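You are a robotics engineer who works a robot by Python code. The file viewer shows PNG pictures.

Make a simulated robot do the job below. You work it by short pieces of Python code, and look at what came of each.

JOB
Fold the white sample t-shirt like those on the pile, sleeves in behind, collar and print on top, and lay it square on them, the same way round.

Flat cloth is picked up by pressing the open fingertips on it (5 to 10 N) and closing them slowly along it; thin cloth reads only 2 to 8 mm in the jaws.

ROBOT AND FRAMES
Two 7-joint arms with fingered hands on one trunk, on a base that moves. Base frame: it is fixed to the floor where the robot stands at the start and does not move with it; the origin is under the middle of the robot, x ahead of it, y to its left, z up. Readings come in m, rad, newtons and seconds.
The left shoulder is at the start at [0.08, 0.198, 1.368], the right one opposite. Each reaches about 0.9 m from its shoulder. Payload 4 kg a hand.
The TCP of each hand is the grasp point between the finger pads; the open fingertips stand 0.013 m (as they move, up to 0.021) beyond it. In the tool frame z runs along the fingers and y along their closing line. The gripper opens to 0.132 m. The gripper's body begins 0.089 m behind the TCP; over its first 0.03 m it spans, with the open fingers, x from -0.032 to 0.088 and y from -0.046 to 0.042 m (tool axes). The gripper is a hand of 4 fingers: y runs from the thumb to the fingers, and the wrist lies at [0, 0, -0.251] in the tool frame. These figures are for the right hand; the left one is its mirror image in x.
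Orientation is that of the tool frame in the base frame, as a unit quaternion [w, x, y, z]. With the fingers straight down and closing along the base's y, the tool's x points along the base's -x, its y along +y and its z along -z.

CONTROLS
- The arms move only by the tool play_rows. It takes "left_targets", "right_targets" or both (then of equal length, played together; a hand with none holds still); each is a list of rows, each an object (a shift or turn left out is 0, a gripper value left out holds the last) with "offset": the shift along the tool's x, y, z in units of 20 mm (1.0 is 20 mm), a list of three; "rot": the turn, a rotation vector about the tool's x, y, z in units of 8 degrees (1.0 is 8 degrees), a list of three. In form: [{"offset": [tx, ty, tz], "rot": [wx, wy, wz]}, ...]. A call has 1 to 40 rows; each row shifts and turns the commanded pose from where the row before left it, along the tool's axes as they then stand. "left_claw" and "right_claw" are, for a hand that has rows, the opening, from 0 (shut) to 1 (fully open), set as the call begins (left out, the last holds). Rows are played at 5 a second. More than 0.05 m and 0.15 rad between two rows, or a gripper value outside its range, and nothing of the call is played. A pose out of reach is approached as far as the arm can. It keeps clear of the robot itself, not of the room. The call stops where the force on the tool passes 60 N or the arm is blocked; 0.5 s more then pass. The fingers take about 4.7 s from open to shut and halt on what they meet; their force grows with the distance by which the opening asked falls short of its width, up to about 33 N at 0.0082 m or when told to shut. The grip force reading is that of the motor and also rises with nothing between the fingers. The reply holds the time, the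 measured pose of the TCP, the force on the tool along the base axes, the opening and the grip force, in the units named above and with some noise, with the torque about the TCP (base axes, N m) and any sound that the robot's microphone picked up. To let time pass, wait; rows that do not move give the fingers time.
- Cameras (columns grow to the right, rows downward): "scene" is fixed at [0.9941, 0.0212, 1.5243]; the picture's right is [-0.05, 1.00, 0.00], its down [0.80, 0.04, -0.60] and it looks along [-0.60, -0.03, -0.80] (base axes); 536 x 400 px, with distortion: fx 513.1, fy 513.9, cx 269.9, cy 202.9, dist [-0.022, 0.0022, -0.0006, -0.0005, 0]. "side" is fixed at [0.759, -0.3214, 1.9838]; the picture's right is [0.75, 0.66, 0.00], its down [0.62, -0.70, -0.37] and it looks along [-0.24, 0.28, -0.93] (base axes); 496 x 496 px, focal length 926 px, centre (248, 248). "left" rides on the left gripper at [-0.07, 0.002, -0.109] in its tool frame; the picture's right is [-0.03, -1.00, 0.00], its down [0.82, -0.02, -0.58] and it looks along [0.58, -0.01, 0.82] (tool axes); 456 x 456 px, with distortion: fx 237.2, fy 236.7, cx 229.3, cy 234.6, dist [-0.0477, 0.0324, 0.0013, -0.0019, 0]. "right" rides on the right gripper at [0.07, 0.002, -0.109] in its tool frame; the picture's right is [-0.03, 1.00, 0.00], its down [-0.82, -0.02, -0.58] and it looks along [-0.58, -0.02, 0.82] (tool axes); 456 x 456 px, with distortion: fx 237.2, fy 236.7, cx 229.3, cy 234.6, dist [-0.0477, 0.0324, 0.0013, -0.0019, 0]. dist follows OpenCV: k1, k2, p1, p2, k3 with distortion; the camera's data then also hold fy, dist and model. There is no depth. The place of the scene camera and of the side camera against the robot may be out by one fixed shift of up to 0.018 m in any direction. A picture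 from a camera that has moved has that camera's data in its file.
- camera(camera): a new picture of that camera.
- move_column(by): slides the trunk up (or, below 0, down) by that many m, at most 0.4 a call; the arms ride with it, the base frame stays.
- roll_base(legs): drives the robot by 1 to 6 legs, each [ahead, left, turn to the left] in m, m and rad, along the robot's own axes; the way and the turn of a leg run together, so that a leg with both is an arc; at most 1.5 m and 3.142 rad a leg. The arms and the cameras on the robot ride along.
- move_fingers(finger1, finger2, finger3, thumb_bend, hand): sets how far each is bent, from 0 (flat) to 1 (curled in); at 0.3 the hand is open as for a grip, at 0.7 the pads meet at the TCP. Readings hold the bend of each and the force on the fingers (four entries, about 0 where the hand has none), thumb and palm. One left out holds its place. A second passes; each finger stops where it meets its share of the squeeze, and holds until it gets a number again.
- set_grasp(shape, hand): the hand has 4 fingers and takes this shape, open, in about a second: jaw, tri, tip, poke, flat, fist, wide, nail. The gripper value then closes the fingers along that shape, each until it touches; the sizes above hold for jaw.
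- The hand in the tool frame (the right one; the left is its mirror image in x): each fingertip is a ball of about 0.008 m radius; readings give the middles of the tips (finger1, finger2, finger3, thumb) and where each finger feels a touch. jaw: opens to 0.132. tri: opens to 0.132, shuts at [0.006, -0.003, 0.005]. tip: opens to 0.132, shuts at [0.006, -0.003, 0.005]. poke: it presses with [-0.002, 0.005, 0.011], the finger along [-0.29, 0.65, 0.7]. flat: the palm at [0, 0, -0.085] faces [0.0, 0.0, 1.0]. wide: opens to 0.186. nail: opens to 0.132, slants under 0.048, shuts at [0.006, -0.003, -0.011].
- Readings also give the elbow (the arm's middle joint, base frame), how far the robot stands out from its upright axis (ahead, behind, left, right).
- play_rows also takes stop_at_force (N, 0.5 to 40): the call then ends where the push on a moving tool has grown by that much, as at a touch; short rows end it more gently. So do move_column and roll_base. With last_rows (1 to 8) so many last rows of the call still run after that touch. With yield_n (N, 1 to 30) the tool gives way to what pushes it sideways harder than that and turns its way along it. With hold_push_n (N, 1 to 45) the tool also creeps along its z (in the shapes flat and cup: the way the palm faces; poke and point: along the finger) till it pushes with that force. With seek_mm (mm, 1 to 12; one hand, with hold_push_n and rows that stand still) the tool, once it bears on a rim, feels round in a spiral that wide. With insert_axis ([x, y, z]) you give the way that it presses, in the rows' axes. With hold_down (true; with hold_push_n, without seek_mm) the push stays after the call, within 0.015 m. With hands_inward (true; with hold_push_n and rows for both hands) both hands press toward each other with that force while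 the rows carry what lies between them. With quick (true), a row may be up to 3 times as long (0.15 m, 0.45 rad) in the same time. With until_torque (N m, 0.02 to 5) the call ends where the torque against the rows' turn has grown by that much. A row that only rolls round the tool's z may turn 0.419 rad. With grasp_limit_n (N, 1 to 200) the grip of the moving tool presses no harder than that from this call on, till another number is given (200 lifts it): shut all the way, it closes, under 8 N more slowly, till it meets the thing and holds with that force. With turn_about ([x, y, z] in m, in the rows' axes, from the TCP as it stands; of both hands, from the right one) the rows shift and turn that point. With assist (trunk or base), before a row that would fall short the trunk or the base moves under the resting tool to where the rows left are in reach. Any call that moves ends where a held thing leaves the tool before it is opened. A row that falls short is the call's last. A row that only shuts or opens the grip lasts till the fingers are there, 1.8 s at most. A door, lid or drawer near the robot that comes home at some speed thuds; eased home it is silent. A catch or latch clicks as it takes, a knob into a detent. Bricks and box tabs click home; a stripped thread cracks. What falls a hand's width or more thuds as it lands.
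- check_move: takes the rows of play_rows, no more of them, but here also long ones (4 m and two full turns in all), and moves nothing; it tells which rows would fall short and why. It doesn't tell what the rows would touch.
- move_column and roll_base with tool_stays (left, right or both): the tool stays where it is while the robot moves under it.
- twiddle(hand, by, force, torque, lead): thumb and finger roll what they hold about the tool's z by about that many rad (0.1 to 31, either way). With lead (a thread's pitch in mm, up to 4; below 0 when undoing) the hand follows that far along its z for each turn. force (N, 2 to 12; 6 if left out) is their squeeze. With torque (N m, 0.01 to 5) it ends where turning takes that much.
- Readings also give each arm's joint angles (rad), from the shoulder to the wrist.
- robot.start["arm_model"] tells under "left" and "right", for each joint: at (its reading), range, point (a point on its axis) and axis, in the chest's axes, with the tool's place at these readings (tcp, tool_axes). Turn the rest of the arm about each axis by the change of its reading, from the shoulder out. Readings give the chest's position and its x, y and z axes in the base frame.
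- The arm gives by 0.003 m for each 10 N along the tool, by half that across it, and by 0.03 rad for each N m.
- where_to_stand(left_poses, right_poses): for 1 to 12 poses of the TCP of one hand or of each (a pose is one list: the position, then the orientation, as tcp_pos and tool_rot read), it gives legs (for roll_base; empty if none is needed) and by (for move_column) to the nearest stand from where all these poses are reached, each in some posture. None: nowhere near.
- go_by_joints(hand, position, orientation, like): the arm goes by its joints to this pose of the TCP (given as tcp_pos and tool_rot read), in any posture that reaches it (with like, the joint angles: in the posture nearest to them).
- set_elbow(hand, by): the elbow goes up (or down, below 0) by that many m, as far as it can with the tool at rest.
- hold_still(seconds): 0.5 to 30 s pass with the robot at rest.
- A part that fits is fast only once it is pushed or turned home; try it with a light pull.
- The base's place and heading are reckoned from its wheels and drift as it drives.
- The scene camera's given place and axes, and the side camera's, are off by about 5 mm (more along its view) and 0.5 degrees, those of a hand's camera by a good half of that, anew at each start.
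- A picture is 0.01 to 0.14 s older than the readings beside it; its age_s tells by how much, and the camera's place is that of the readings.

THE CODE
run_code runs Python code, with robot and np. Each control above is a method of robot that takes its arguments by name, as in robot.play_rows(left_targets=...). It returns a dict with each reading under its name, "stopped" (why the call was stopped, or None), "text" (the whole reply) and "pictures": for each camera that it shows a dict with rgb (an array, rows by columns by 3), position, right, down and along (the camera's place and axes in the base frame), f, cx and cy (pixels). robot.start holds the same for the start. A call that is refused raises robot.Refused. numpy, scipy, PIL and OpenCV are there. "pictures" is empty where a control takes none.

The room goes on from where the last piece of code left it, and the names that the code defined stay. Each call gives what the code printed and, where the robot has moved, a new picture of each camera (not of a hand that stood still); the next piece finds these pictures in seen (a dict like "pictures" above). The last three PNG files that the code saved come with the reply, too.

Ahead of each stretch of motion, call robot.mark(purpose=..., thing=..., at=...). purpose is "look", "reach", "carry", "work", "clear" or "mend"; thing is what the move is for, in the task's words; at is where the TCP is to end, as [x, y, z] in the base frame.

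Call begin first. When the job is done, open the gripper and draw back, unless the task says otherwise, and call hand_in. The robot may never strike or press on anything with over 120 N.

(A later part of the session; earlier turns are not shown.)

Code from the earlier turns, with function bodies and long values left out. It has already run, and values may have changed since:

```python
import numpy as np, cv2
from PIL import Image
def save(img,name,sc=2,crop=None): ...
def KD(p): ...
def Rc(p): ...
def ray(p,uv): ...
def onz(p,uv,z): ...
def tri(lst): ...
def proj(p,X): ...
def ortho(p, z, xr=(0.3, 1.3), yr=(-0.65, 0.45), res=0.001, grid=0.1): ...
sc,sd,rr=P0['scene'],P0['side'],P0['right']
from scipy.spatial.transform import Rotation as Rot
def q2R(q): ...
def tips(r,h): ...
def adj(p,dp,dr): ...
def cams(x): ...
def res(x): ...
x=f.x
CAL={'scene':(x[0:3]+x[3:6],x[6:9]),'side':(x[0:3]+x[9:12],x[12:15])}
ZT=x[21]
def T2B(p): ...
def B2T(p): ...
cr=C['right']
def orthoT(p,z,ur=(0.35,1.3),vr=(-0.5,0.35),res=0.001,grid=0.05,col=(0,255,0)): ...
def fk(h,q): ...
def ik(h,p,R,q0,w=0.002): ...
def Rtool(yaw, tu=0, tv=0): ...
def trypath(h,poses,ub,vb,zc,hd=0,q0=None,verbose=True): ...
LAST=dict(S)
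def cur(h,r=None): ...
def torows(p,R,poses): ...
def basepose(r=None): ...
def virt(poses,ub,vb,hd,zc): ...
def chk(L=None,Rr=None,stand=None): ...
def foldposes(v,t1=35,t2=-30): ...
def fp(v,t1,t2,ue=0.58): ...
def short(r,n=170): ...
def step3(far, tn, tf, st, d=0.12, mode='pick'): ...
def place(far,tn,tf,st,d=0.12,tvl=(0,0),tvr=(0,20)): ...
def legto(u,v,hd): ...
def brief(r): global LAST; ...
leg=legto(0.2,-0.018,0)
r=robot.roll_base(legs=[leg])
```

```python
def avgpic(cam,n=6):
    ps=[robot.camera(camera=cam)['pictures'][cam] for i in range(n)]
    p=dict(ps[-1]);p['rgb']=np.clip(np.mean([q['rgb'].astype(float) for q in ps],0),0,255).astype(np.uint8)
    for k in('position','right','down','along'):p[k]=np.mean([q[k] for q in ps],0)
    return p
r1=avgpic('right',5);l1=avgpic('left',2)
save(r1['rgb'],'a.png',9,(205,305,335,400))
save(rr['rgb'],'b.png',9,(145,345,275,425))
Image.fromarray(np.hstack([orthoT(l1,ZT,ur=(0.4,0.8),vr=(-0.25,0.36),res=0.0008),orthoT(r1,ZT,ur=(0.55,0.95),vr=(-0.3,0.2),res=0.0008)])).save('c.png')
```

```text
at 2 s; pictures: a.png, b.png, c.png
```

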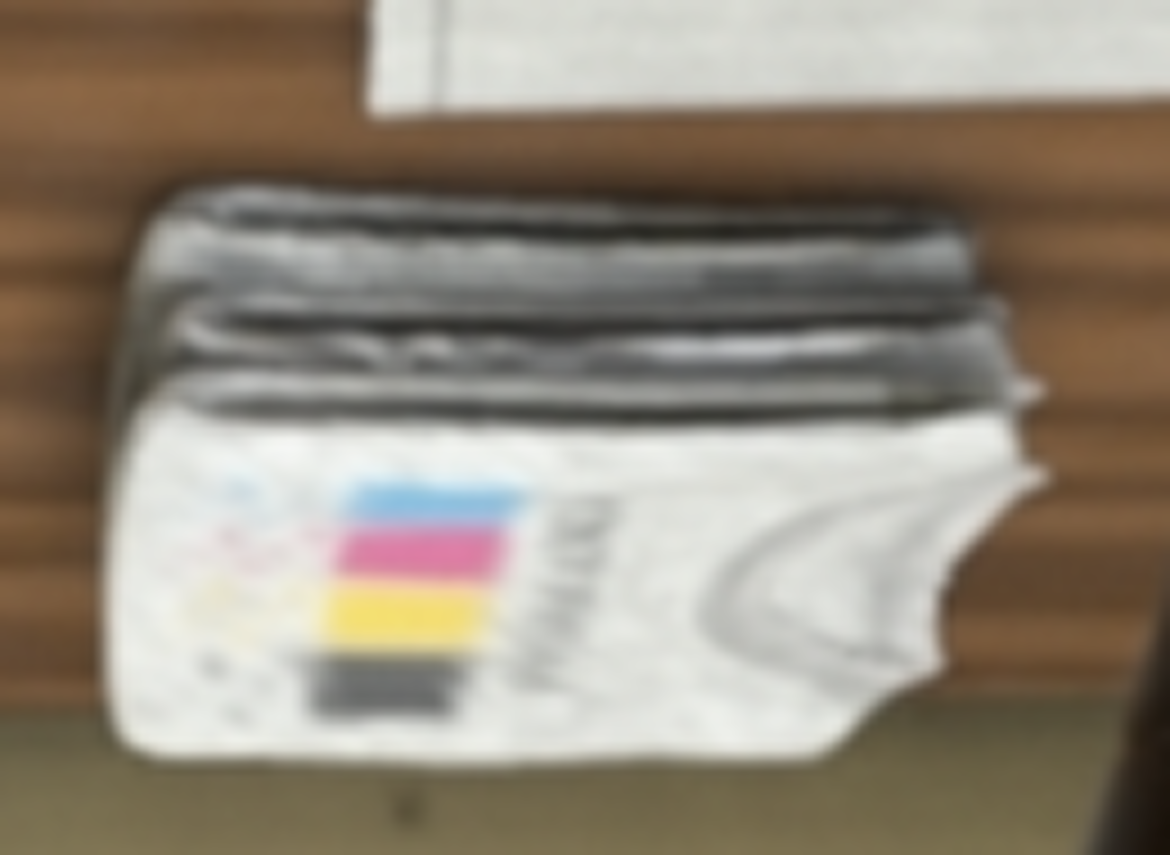

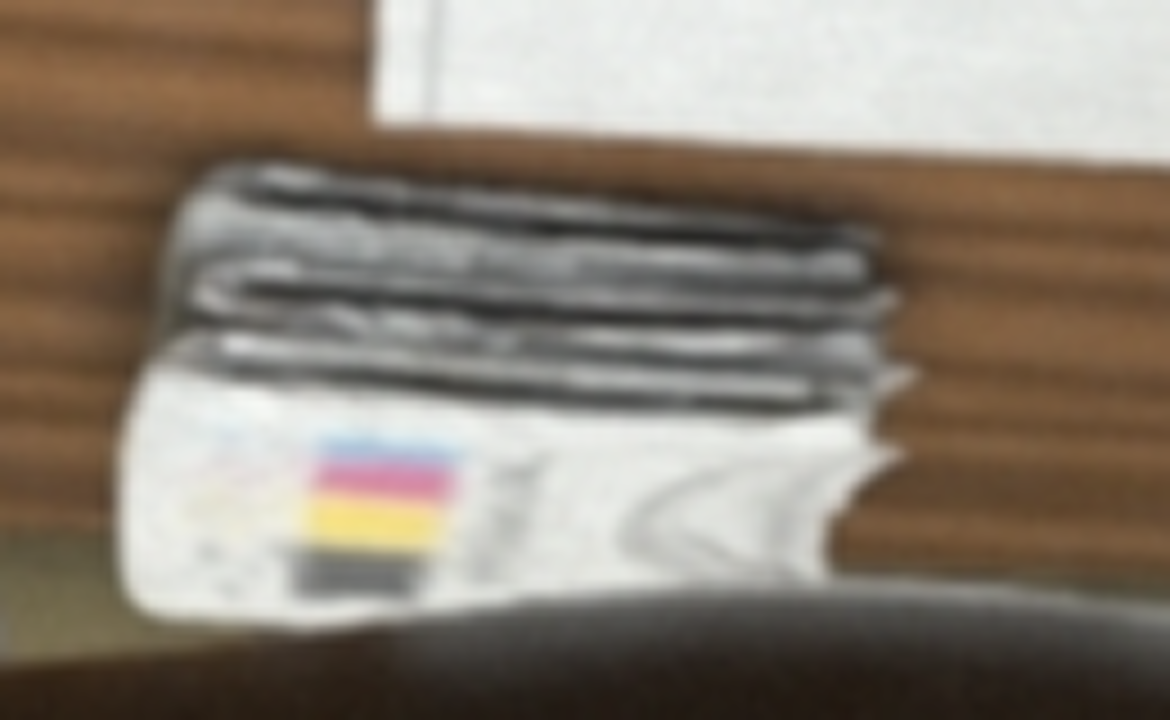

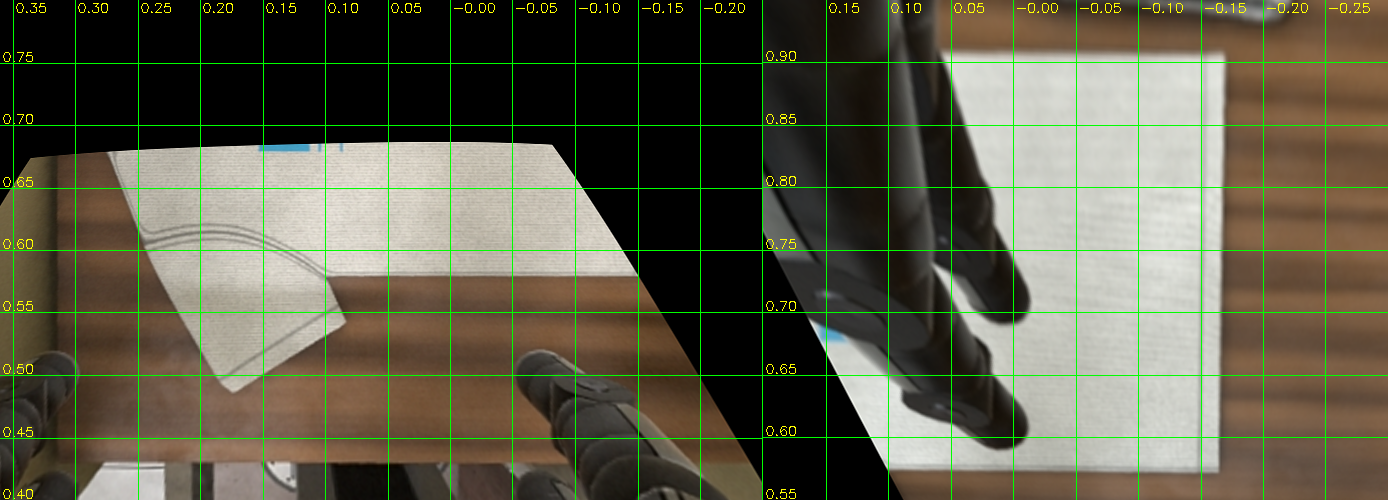

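```python
A=lambda x,y:(205+x/9-0.45,305+y/9-0.45);B=lambda x,y:(145+x/9-0.45,345+y/9-0.45)
r1c=adj(r1,x[15:18],x[18:21])
for n,a,b in[('hemfar',(368,120),(375,125)),('yel',(405,618),(375,525)),('mag',(422,552),(383,480)),('blk',(385,688),(357,575)),('cyan',(435,500),(388,447)),('neck near',(1047,475),(900,457)),('collar bot',(703,610),(622,530)),('top near L',(150,400),(150,365)),('top near R',(1008,412),(868,415)),('far L',(130,752),(140,610))]:
    X,e=tri([(r1c,A(*a)),(cr,B(*b))]);print(n,B2T(X),np.round(e,4))
for zz in(0.875,0.885,0.895):
    print(zz)
    for n,a in[('near L',(150,400)),('near M',(600,425)),('near R',(1008,412)),('far L',(130,752)),('far M',(500,765)),('far R',(825,755)),('neck n',(1047,475)),('neck f',(943,665)),('fold',(105,600)),('cyan0',(440,482)),('blk1',(378,718)),('mid',(412,585))]:
        print('  ',n,B2T(onz(r1c,A(*a),zz)))
print('bottom',B2T(onz(r1c,A(250,187),ZT)),B2T(onz(r1c,A(900,210),ZT)),B2T(onz(r1c,A(368,120),ZT)))
Image.fromarray(orthoT(r1c,0.885,ur=(0.85,1.2),vr=(-0.3,0.05),res=0.0004)).save('c.png')
```

```text
hemfar [ 0.9165 -0.1666  0.82  ] [0.0002 0.0002]
yel [ 1.0555 -0.1577  0.8713] [0. 0.]
mag [ 1.0131 -0.1551  0.8746] [0.0004 0.0004]
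blk [ 1.0903 -0.1624  0.8732] [0.0002 0.0002]
cyan [ 0.98   -0.1535  0.8784] [0.0006 0.0006]
neck near [ 0.9889 -0.0064  0.8714] [0.0004 0.0004]
collar bot [ 1.0522 -0.0821  0.8715] [0.0009 0.0009]
top near L [ 0.9348 -0.2176  0.8782] [0.0002 0.0002]
top near R [ 0.9623 -0.0201  0.8706] [0.0002 0.0002]
far L [ 1.1332 -0.2323  0.8711] [0.0002 0.0002]
0.875
   near L [ 0.9408 -0.2178  0.875 ]
   near M [ 0.9552 -0.116   0.875 ]
   near R [ 0.9538 -0.0232  0.875 ]
   far L [ 1.1231 -0.2318  0.875 ]
   far M [ 1.1352 -0.1296  0.875 ]
   far R [ 1.1328 -0.0398  0.875 ]
   neck n [ 0.9825 -0.0086  0.875 ]
   neck f [ 1.0795 -0.0163  0.875 ]
   fold [ 1.035  -0.2334  0.875 ]
   cyan0 [ 0.9794 -0.1516  0.875 ]
   blk1 [ 1.1044 -0.164   0.875 ]
   mid [ 1.0297 -0.1568  0.875 ]
0.885
   near L [ 0.9227 -0.2166  0.885 ]
   near M [ 0.9366 -0.1188  0.885 ]
   near R [ 0.9351 -0.0297  0.885 ]
   far L [ 1.0979 -0.2301  0.885 ]
   far M [ 1.1095 -0.1319  0.885 ]
   far R [ 1.1071 -0.0456  0.885 ]
   neck n [ 0.9627 -0.0156  0.885 ]
   neck f [ 1.056  -0.0231  0.885 ]
   fold [ 1.0132 -0.2317  0.885 ]
   cyan0 [ 0.9598 -0.153   0.885 ]
   blk1 [ 1.0798 -0.165   0.885 ]
   mid [ 1.0081 -0.1581  0.885 ]
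0.895
   near L [ 0.9046 -0.2155  0.895 ]
   near M [ 0.9179 -0.1217  0.895 ]
   near R [ 0.9165 -0.0363  0.895 ]
   far L [ 1.0726 -0.2284  0.895 ]
   far M [ 1.0838 -0.1343  0.895 ]
   far R [ 1.0815 -0.0515  0.895 ]
   neck n [ 0.943  -0.0227  0.895 ]
   neck f [ 1.0324 -0.0298  0.895 ]
   fold [ 0.9914 -0.2299  0.895 ]
   cyan0 [ 0.9402 -0.1545  0.895 ]
   blk1 [ 1.0553 -0.1659  0.895 ]
   mid [ 0.9865 -0.1593  0.895 ]
bottom [ 0.9372 -0.1948  0.8237] [ 0.9529 -0.035   0.8237] [ 0.9115 -0.1666  0.8237]
at 2 s; pictures: c.png
```

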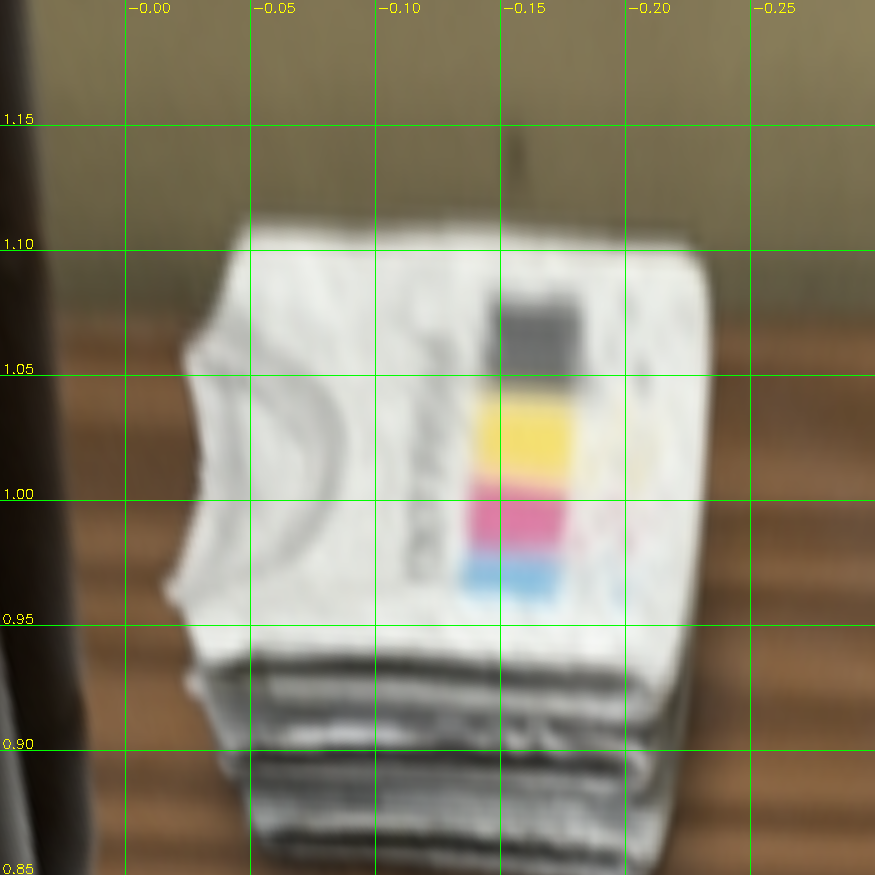

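```python
from scipy.interpolate import PchipInterpolator,CubicSpline
def ang(R):
    # yaw,tu,tv of a tool rotation in the table frame
    a=Rot.from_matrix(R@np.diag([-1.,1,-1])).as_euler('YXZ',degrees=True)
    return a[2],-a[0],a[1]
def state(h):
    p,R=cur(h);y,tu,tv=ang(R)
    if y<-90:y+=360
    return np.r_[p,y,tu,tv]
def path(way,ks):
    # way: states [u,v,z,yaw,tu,tv] at row numbers ks (first 0)
    way=np.array(way,float);f=PchipInterpolator(ks,way,axis=0)
    return [(s[:3],Rtool(*s[3:])) for s in f(np.arange(1,ks[-1]+1))]
def ease(a,b,n):
    t=np.arange(1,n+1)/n;s=0.5*t+0.5*t*t*(3-2*t)
    return [((a+(b-a)*k)[:3],Rtool(*(a+(b-a)*k)[3:])) for k in s]
def play(L=None,Rr=None,**kw):
    for h,ps in(('left',L),('right',Rr)):
        if ps is not None: kw[h+'_targets']=torows(*cur(h),ps)
    r=robot.play_rows(**kw);brief(r);return r
def mk(purpose,p,thing='white sample t-shirt'): robot.mark(purpose=purpose,thing=thing,at=[float(a) for a in T2B(p[:3])])
print(state('left'),state('right'))
VL,VR=0.204,-0.130
gl=np.array([0.655,VL,ZT+0.030,90,0,0]);gr=np.array([0.653,VR,ZT+0.030,90,0,0])
def appr(a,b):
    m=b.copy();m[2]+=0.035;m[3]-=4;m[:2]+=(a[:2]-b[:2])*0.03
    return path([a,a+(m-a)*0.06,a+(m-a)*0.55,m,b],[0,2,9,16,20])
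L=appr(state('left'),gl);Rr=appr(state('right'),gr)
c=chk(L,Rr);print(short(c))
if 'every row' in c['text']:
    mk('reach',gl)
    r=play(L,Rr,left_claw=0.28,right_claw=0.28)
    print(r['left_fingertips'],r['right_fingertips'],r['stands out'])
```

```text
[ 0.5618  0.1238  1.0207 -0.0611 -0.      0.    ] [ 0.5473 -0.1926  1.0208 -0.1753 -0.1224  0.1063]
every row is in reach
t 6.8 stopped None base [ 0.2013 -0.0205  0.0067  1.3667]
left [0.6553 0.2041 0.8531] z-axis [ 0.003  0.    -1.   ] x-axis [ 0. -1. -0.] F [-0.9, -0.4, 1.6] w 0.0376 grip 0.0 [0.0, 0.0, 0.1, 0.0, 0.0, 0.0]
right [ 0.6537 -0.1303  0.8533] z-axis [ 0.    -0.003 -1.   ] x-axis [-0.004 -1.     0.003] F [0.0, -1.6, 0.4] w 0.0368 grip 0.0 [0.0, 0.1, 0.1, 0.1, 0.0, 0.0]
[[-0.0178, 0.0259, 0.005], [0.0185, 0.0252, 0.0053], [0.0183, -0.0259, 0.0043], [-0.0177, -0.0272, 0.0049]] [[0.0179, 0.0266, 0.0042], [-0.0182, 0.0261, 0.0044], [-0.0181, -0.0258, 0.0046], [0.0175, -0.0263, 0.0051]] [0.52, 0.28, 0.32, 0.28]
at 7 s; pictures: scene, right, left, side
```

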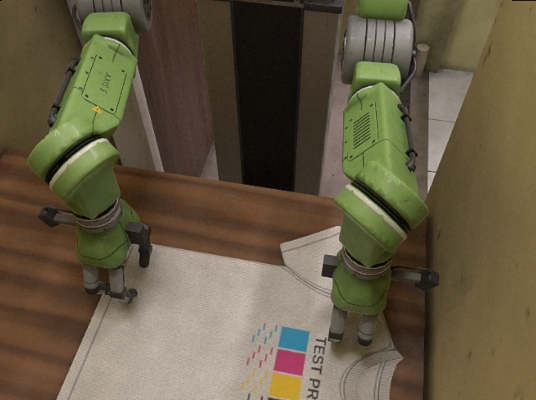

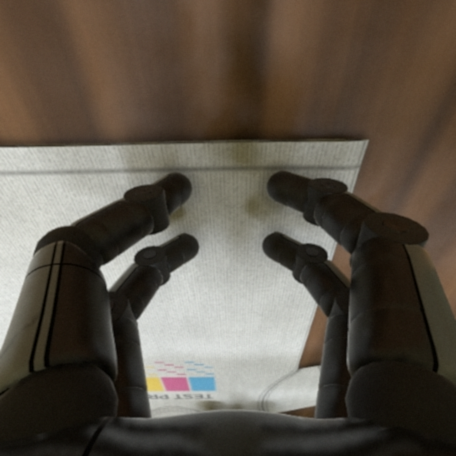

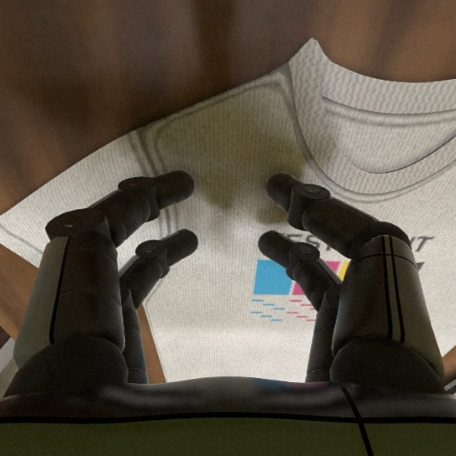

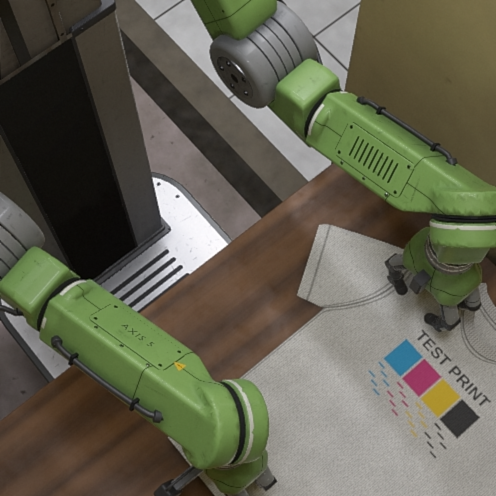

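```python
def still(n): return [{'offset':[0,0,0]} for i in range(n)]
mk('reach',[0.655,VL,ZT+0.012])
r=robot.play_rows(left_targets=still(11),right_targets=still(11),left_claw=0.38,right_claw=0.38,hold_push_n=8);brief(r)
print(r['text'])
```

```text
t 9.7 stopped None base [ 0.2013 -0.0205  0.0067  1.3669]
left [0.6553 0.2039 0.8357] z-axis [ 0.006  0.    -1.   ] x-axis [ 0. -1. -0.] F [0.6, 0.3, 7.3] w 0.0507 grip 0.1 [0.0, 0.1, 0.0, 0.1, 0.0, 0.0]
right [ 0.6544 -0.1304  0.8357] z-axis [ 0.  0. -1.] x-axis [-0.004 -1.     0.   ] F [-1.7, -1.4, 8.1] w 0.0496 grip 0.1 [0.1, 0.0, 0.1, 0.1, 0.0, 0.1]
time_s: 9.7
left_tcp_pos: [0.6777, 0.1083, 0.8357]
left_tool_rot: [0.002, -0.655, 0.756, -0.002]
left_ft_force: [0.6, 0.3, 7.3]
left_mean force: [-0.42, -0.03, 2.12]
left_torque: [0.11, 0.31, 0.14]
left_width: 0.0507
left_finger_force: 0.1
left_shape: jaw
left_bend: [0.55, 0.55, 0.55, 0.55]
left_finger forces: [0.0, 0.1, 0.0, 0.1, 0.0, 0.0]
left_fingertips: [[-0.018, 0.0331, 0.0062], [0.0178, 0.0335, 0.0049], [0.0179, -0.0339, 0.0051], [-0.018, -0.0338, 0.0053]]
left_joint angles: [0.068, -0.218, 0.656, 1.318, 2.377, 2.182, -0.833]
left_elbow: [0.371, 0.132, 1.064]
right_tcp_pos: [0.6291, -0.2224, 0.8357]
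right_tool_rot: [0.0, -0.653, 0.757, 0.0]
right_ft_force: [-1.7, -1.4, 8.1]
right_mean force: [-1.08, -0.84, 4.62]
right_torque: [0.3, -0.16, 0.14]
right_width: 0.0496
right_finger_force: 0.1
right_shape: jaw
right_bend: [0.55, 0.55, 0.55, 0.55]
right_finger forces: [0.1, 0.0, 0.1, 0.1, 0.0, 0.1]
right_fingertips: [[0.0179, 0.0324, 0.0047], [-0.0184, 0.0331, 0.0054], [-0.0186, -0.0325, 0.0051], [0.0179, -0.0332, 0.0053]]
right_joint angles: [-0.227, -0.363, 1.072, 0.916, 2.484, 1.991, -0.429]
right_elbow: [0.324, -0.248, 1.104]
left joints allow a turn about the tool's z of: [2.269, -3.84]
right joints allow a turn about the tool's z of: [3.491, -2.618]
trunk travel left (down, up): [-0.777, 0.063]
robot x, y, heading: [0.1963, -0.049, -0.143]
stands out: [0.52, 0.28, 0.32, 0.28]
chest position: [0.1959, -0.047, 1.3669]
chest axes: [[0.9895, -0.1442, 0.0002], [0.1442, 0.9895, 0.0], [-0.0002, 0.0, 1.0]]
at 10 s; pictures: scene, right, left, side
```

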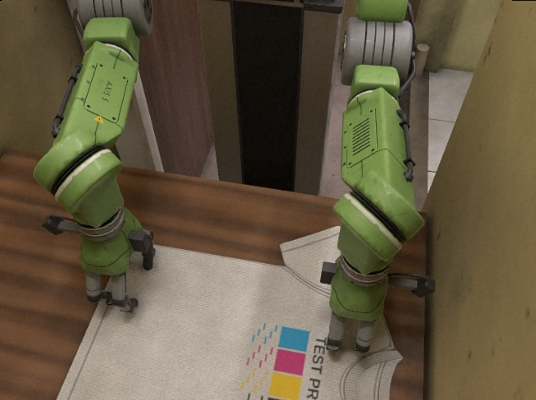

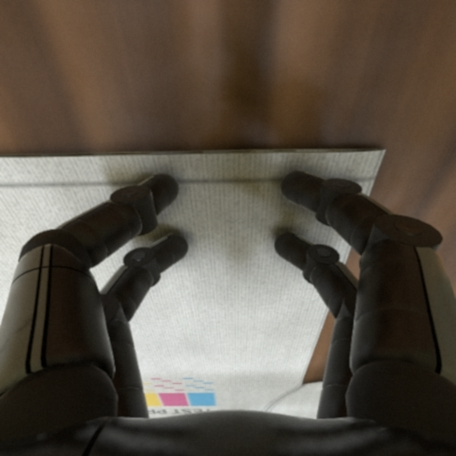

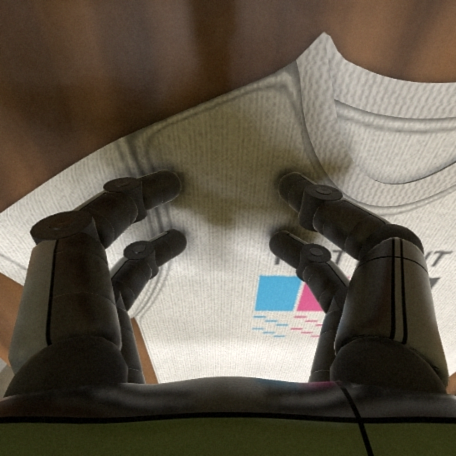

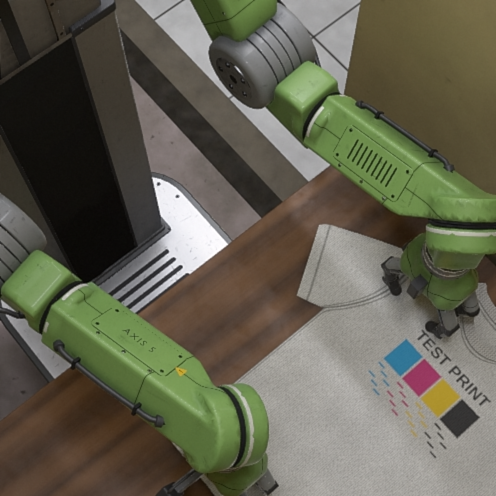

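```python
ZC=0.8357
mk('reach',[0.655,VL,ZC])
r=robot.play_rows(left_targets=still(12),right_targets=still(12),left_claw=0.0,right_claw=0.0,hold_push_n=8);brief(r)
print(r['left_fingertips'],r['right_fingertips'])
def hands(name='h.png',sc=3,crop=(110,90,350,330),cams=('left','right')):
    ims=[]
    for c in cams:
        im=robot.camera(camera=c)['pictures'][c]['rgb'];x0,y0,x1,y1=crop
        im=(255*(im[y0:y1,x0:x1]/255.)**0.75).astype(np.uint8)
        ims.append(cv2.resize(im,None,fx=sc,fy=sc,interpolation=cv2.INTER_CUBIC))
    Image.fromarray(np.hstack(ims)).save(name)
hands()
```

```text
t 14.9 stopped None base [ 0.2013 -0.0205  0.0067  1.3668]
left [0.6562 0.2036 0.8364] z-axis [ 0.003 -0.003 -1.   ] x-axis [ 0.    -1.     0.003] F [-0.3, 0.0, 6.9] w 0.0 grip 33.2 [0.0, 0.1, 0.0, 0.0, 0.0, 0.1]
right [ 0.6546 -0.1297  0.8358] z-axis [ 0.006  0.    -1.   ] x-axis [-0.004 -1.    -0.   ] F [-2.2, -0.7, 8.8] w 0.0 grip 33.1 [0.1, 0.0, 0.0, 0.1, 0.0, 0.0]
[[-0.018, 0.0092, 0.0066], [0.0191, 0.008, 0.0051], [0.0181, -0.0084, 0.0063], [-0.0194, -0.0064, 0.0049]] [[0.0187, 0.0098, 0.0048], [-0.0182, 0.0092, 0.005], [-0.0184, -0.0058, 0.0051], [0.0179, -0.006, 0.0048]]
at 15 s; pictures: scene, right, left, side, h.png
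```

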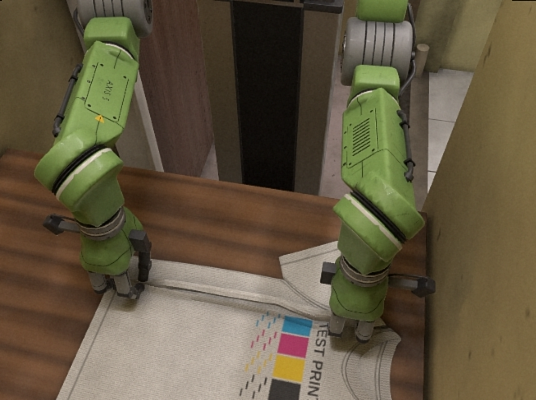

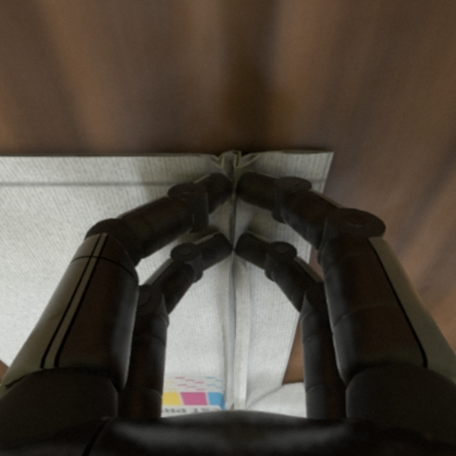

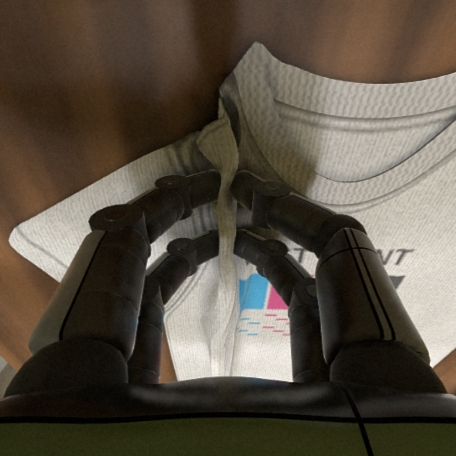

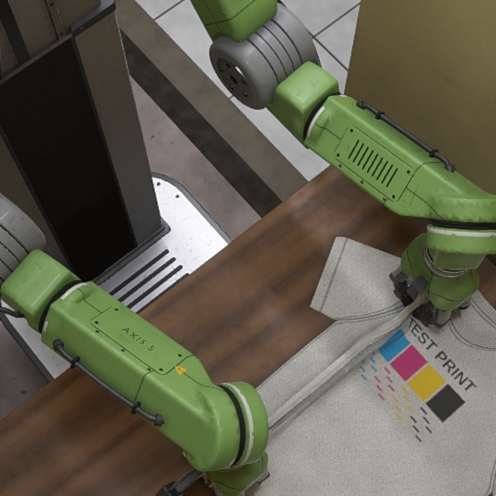

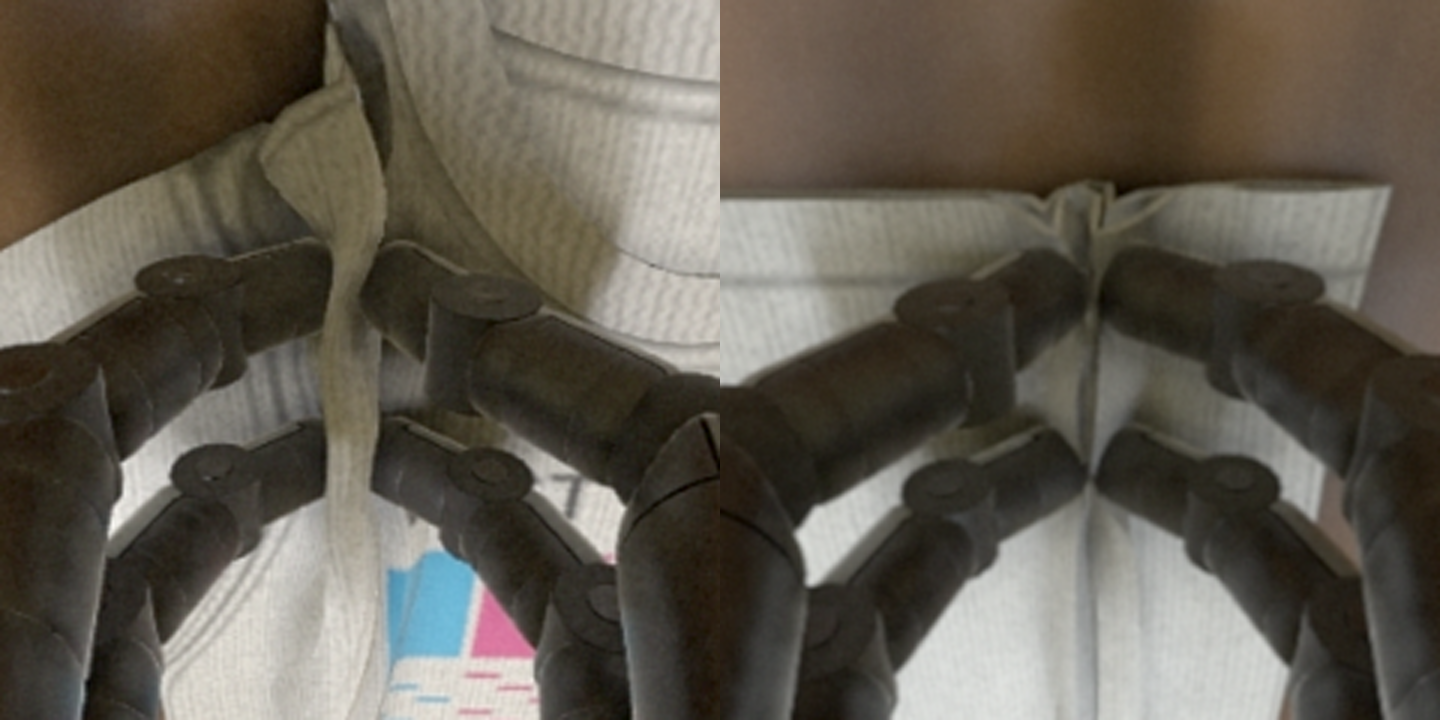

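```python
a=state('left');b=state('right')
gl=np.array([0.672,VL,ZC+0.06,90,0,0]);gr=np.array([0.670,VR,ZC+0.06,90,0,0])
def lift(a,g): 
    m=a.copy();m[2]+=0.015
    return path([a,m,g],[0,3,8])
mk('work',gl)
r=play(lift(a,gl),lift(b,gr));hands(crop=(60,60,400,400),sc=2)
```

```text
t 17.7 stopped None base [ 0.2013 -0.0205  0.0067  1.3667]
left [0.6713 0.2043 0.8913] z-axis [ 0.    -0.003 -1.   ] x-axis [-0.001 -1.     0.003] F [-1.8, -1.2, -0.1] w 0.0 grip 32.8 [0.0, 0.1, 0.1, 0.0, 0.0, 0.0]
right [ 0.6694 -0.1307  0.8903] z-axis [-0.007 -0.002 -1.   ] x-axis [ 0.006 -1.     0.002] F [0.8, 0.7, 0.0] w 0.0 grip 32.7 [0.1, 0.1, 0.0, 0.0, 0.0, 0.0]
at 18 s; pictures: scene, right, left, side, h.png
```

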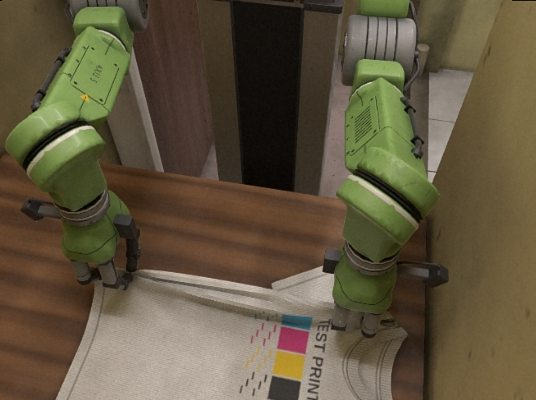

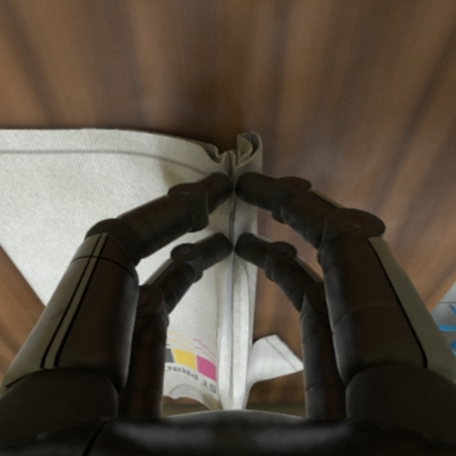

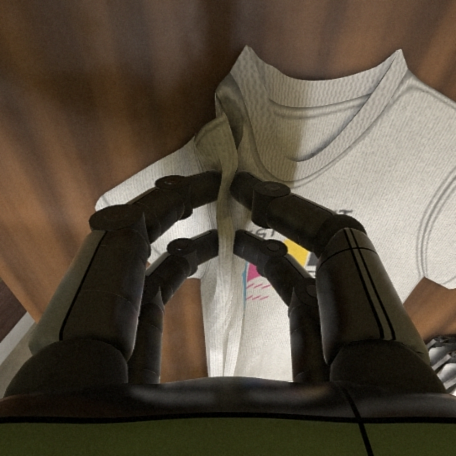

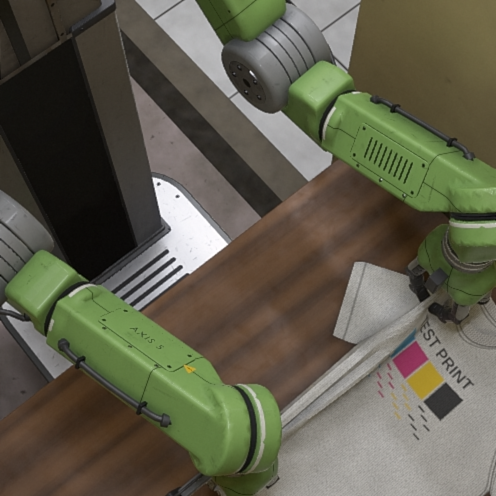

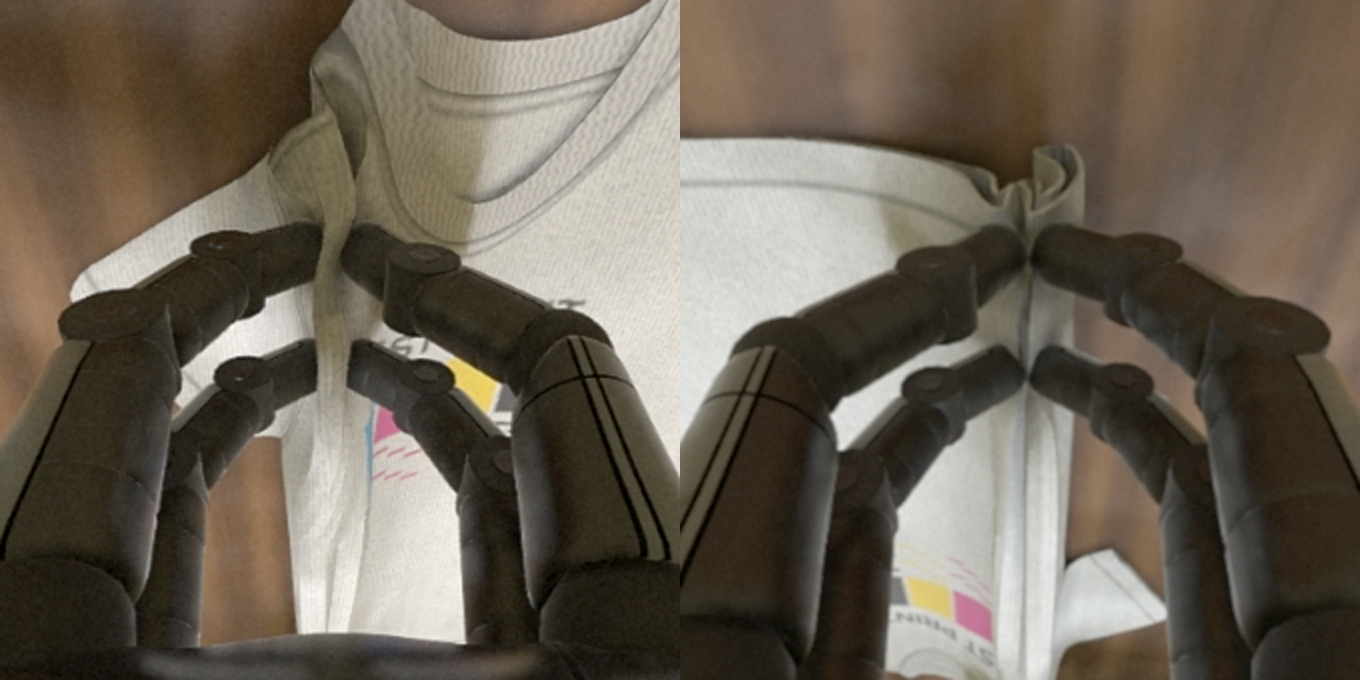

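```python
a=state('left');b=state('right')
gl=np.array([0.745,VL,ZC+0.168,90,8,0]);gr=np.array([0.743,VR,ZC+0.168,90,8,0])
L=ease(a,gl,10);Rr=ease(b,gr,10)
c=chk(L,Rr);print(short(c))
if 'every row' in c['text']:
    mk('work',gl)
    r=play(L,Rr);hands(crop=(60,60,400,400),sc=2);print(r['stands out'])
```

```text
every row is in reach
t 20.5 stopped None base [ 0.2013 -0.0205  0.0067  1.3667]
left [0.7451 0.2037 1.0036] z-axis [ 0.138  0.007 -0.99 ] x-axis [-0.003 -1.    -0.007] F [0.0, -0.8, 0.5] w 0.0 grip 32.7 [0.0, 0.0, 0.1, 0.0, 0.0, 0.0]
right [ 0.7429 -0.1306  1.0044] z-axis [ 0.139  0.001 -0.99 ] x-axis [-0.    -1.    -0.001] F [-0.8, 0.1, -1.1] w 0.0 grip 32.9 [0.1, 0.0, 0.1, 0.0, 0.0, 0.1]
[0.59, 0.28, 0.32, 0.28]
at 21 s; pictures: scene, right, left, side, h.png
```

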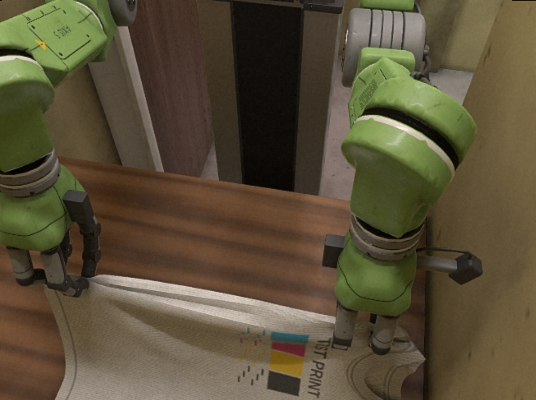

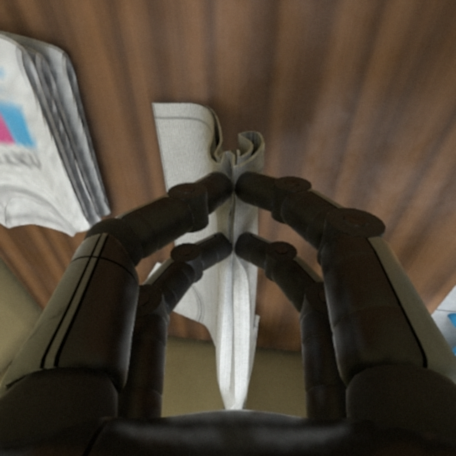

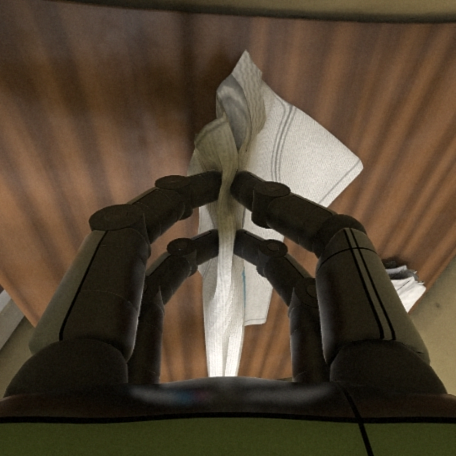

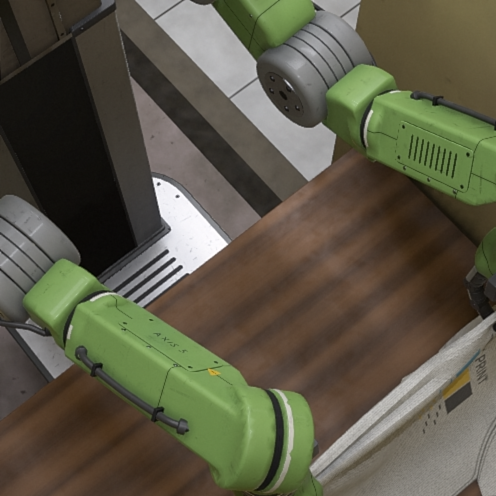

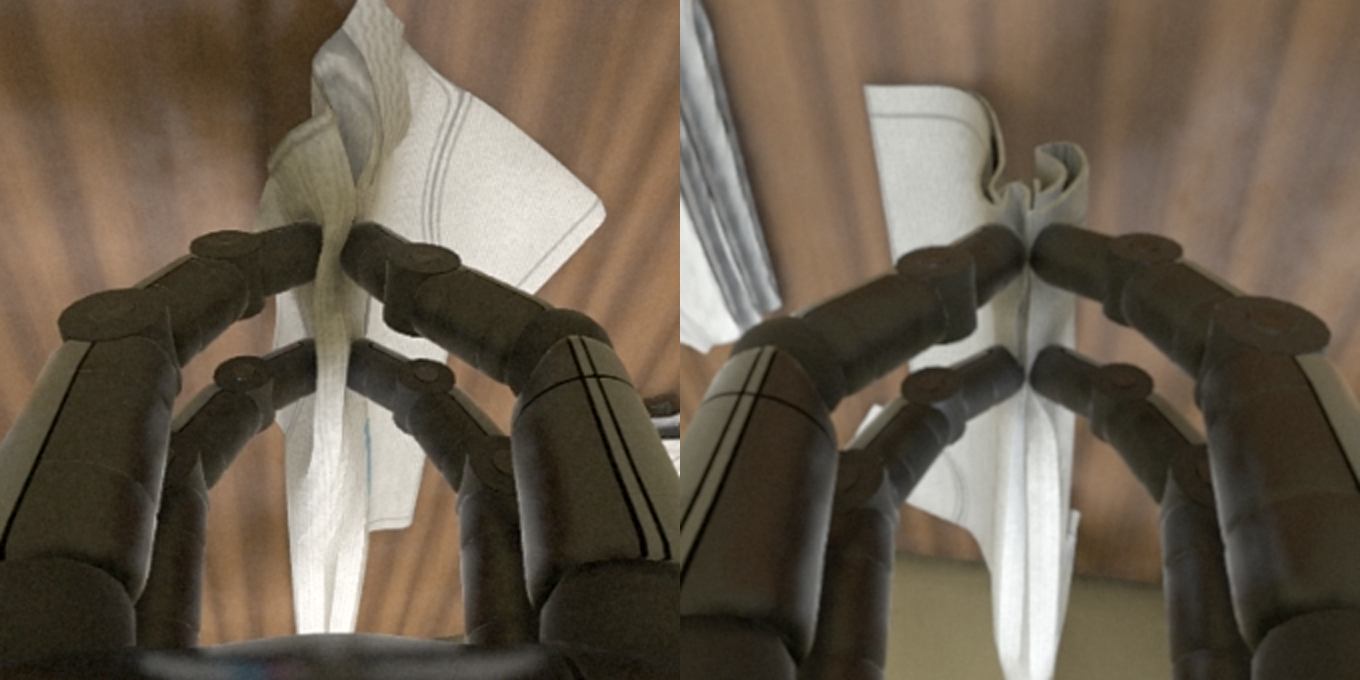

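```python
pileview2=seen['right']
def down1(a,du):
    v=a[1]
    return path([a,[0.728+du,v,ZC+0.161,90,10,0],[0.695+du,v,ZC+0.137,90,14,0],[0.645+du,v,ZC+0.092,90,20,0],[0.600+du,v,ZC+0.042,90,24,0],[0.578+du,v,ZC+0.016,90,25,0],[0.572+du,v,ZC+0.011,90,25,0]],[0,3,6,11,16,20,22])
a=state('left');b=state('right')
L=down1(a,0);Rr=down1(b,-0.002)
c=chk(L,Rr);print(short(c))
if 'every row' in c['text']:
    mk('work',L[-1][0])
    r=play(L,Rr);hands(crop=(60,60,400,400),sc=2);print(r['stands out'])
```

```text
every row is in reach
t 26.5 stopped None base [ 0.2013 -0.0205  0.0067  1.3662]
left [0.5715 0.2025 0.847 ] z-axis [ 0.42   0.    -0.908] x-axis [ 0.009 -1.     0.004] F [-0.5, -0.9, 1.9] w 0.0 grip 32.6 [0.0, 0.0, 0.0, 0.0, 0.1, 0.0]
right [ 0.5702 -0.1299  0.8456] z-axis [ 0.42   0.005 -0.907] x-axis [ 0.002 -1.    -0.005] F [-0.1, 0.0, 1.4] w 0.0 grip 33.1 [0.1, 0.0, 0.0, 0.0, 0.0, 0.1]
[0.4, 0.28, 0.32, 0.33]
at 27 s; pictures: scene, right, left, side, h.png
```

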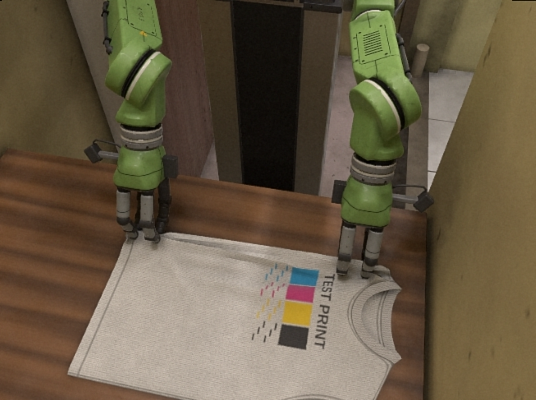

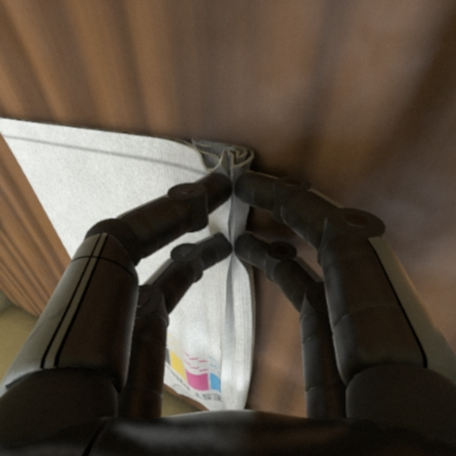

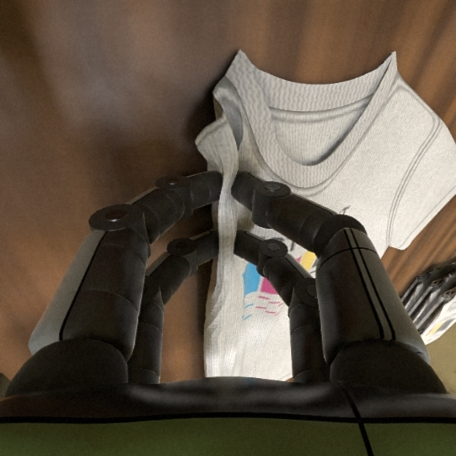

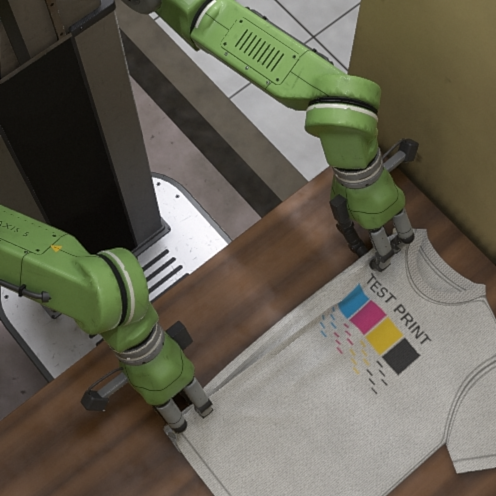

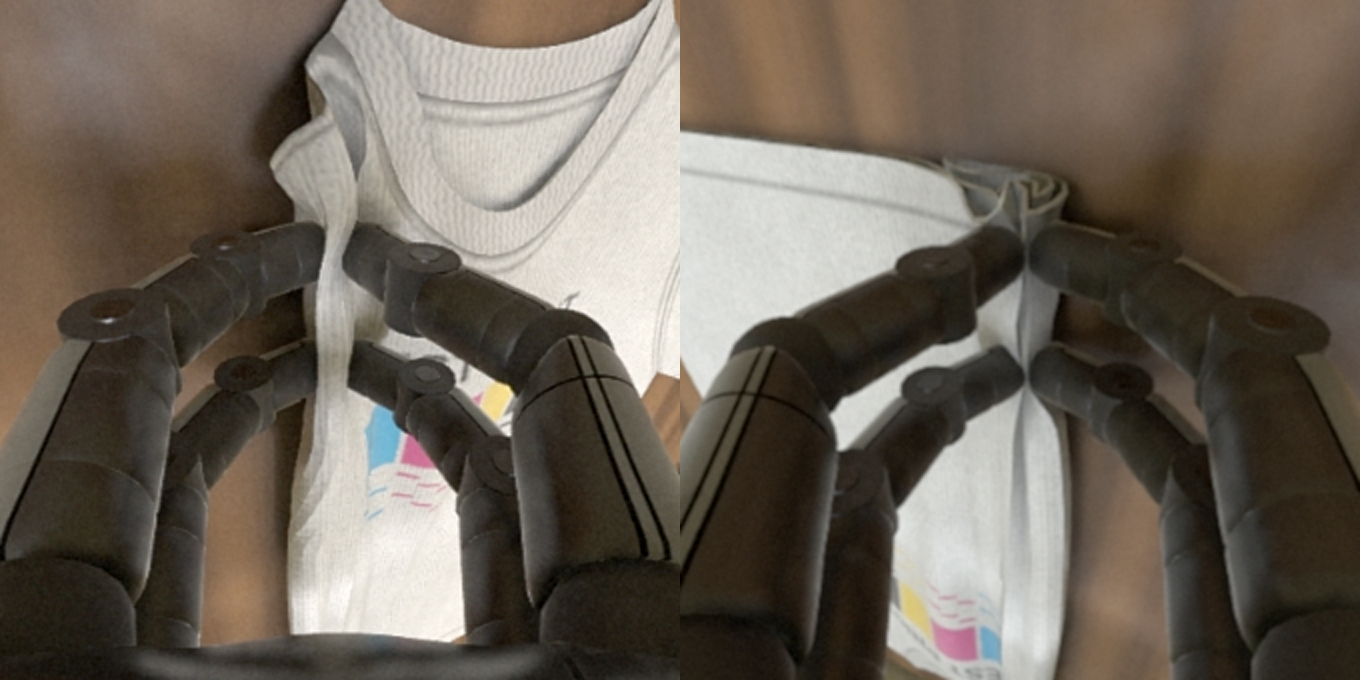

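```python
def rel(a):
    d=lambda du,dz,t:np.r_[a[0]+du,a[1],a[2]+dz,90,t,0]
    return path([a,d(-0.001,0.001,25),d(-0.006,0.008,25),d(-0.012,0.030,22),d(0.005,0.055,15)],[0,4,7,10,13])
a=state('left');b=state('right')
L=rel(a);Rr=rel(b)
c=chk(L,Rr);print(short(c))
if 'every row' in c['text']:
    mk('clear',L[-1][0])
    r=play(L,Rr,left_claw=0.38,right_claw=0.38)
def fixed(cam,n=2):
    return adj(avgpic(cam,n),*CAL[cam])
def topview(name='t.png',z=None,ur=(0.45,0.97),vr=(-0.25,0.33),cams=('scene','side'),res=0.0008):
    ims=[orthoT(fixed(c) if c in CAL else avgpic(c,2),z or ZT+0.002,ur=ur,vr=vr,res=res) for c in cams]
    Image.fromarray(np.hstack(ims)).save(name)
topview();hands(crop=(60,60,400,400),sc=2)
```

```text
every row is in reach
t 29.7 stopped None base [ 0.2013 -0.0205  0.0067  1.3635]
left [0.5765 0.2029 0.9019] z-axis [ 0.263  0.    -0.965] x-axis [-0.002 -1.    -0.001] F [-0.6, -1.3, 1.0] w 0.051 grip 0.1 [0.0, 0.1, 0.0, 0.0, 0.1, 0.0]
right [ 0.5752 -0.1296  0.9011] z-axis [ 0.265 -0.007 -0.964] x-axis [-0.006 -1.     0.006] F [-1.8, -0.2, 0.5] w 0.0512 grip 0.0 [0.0, 0.0, 0.0, 0.1, 0.1, 0.0]
at 30 s; pictures: scene, right, left, side, t.png, h.png
```

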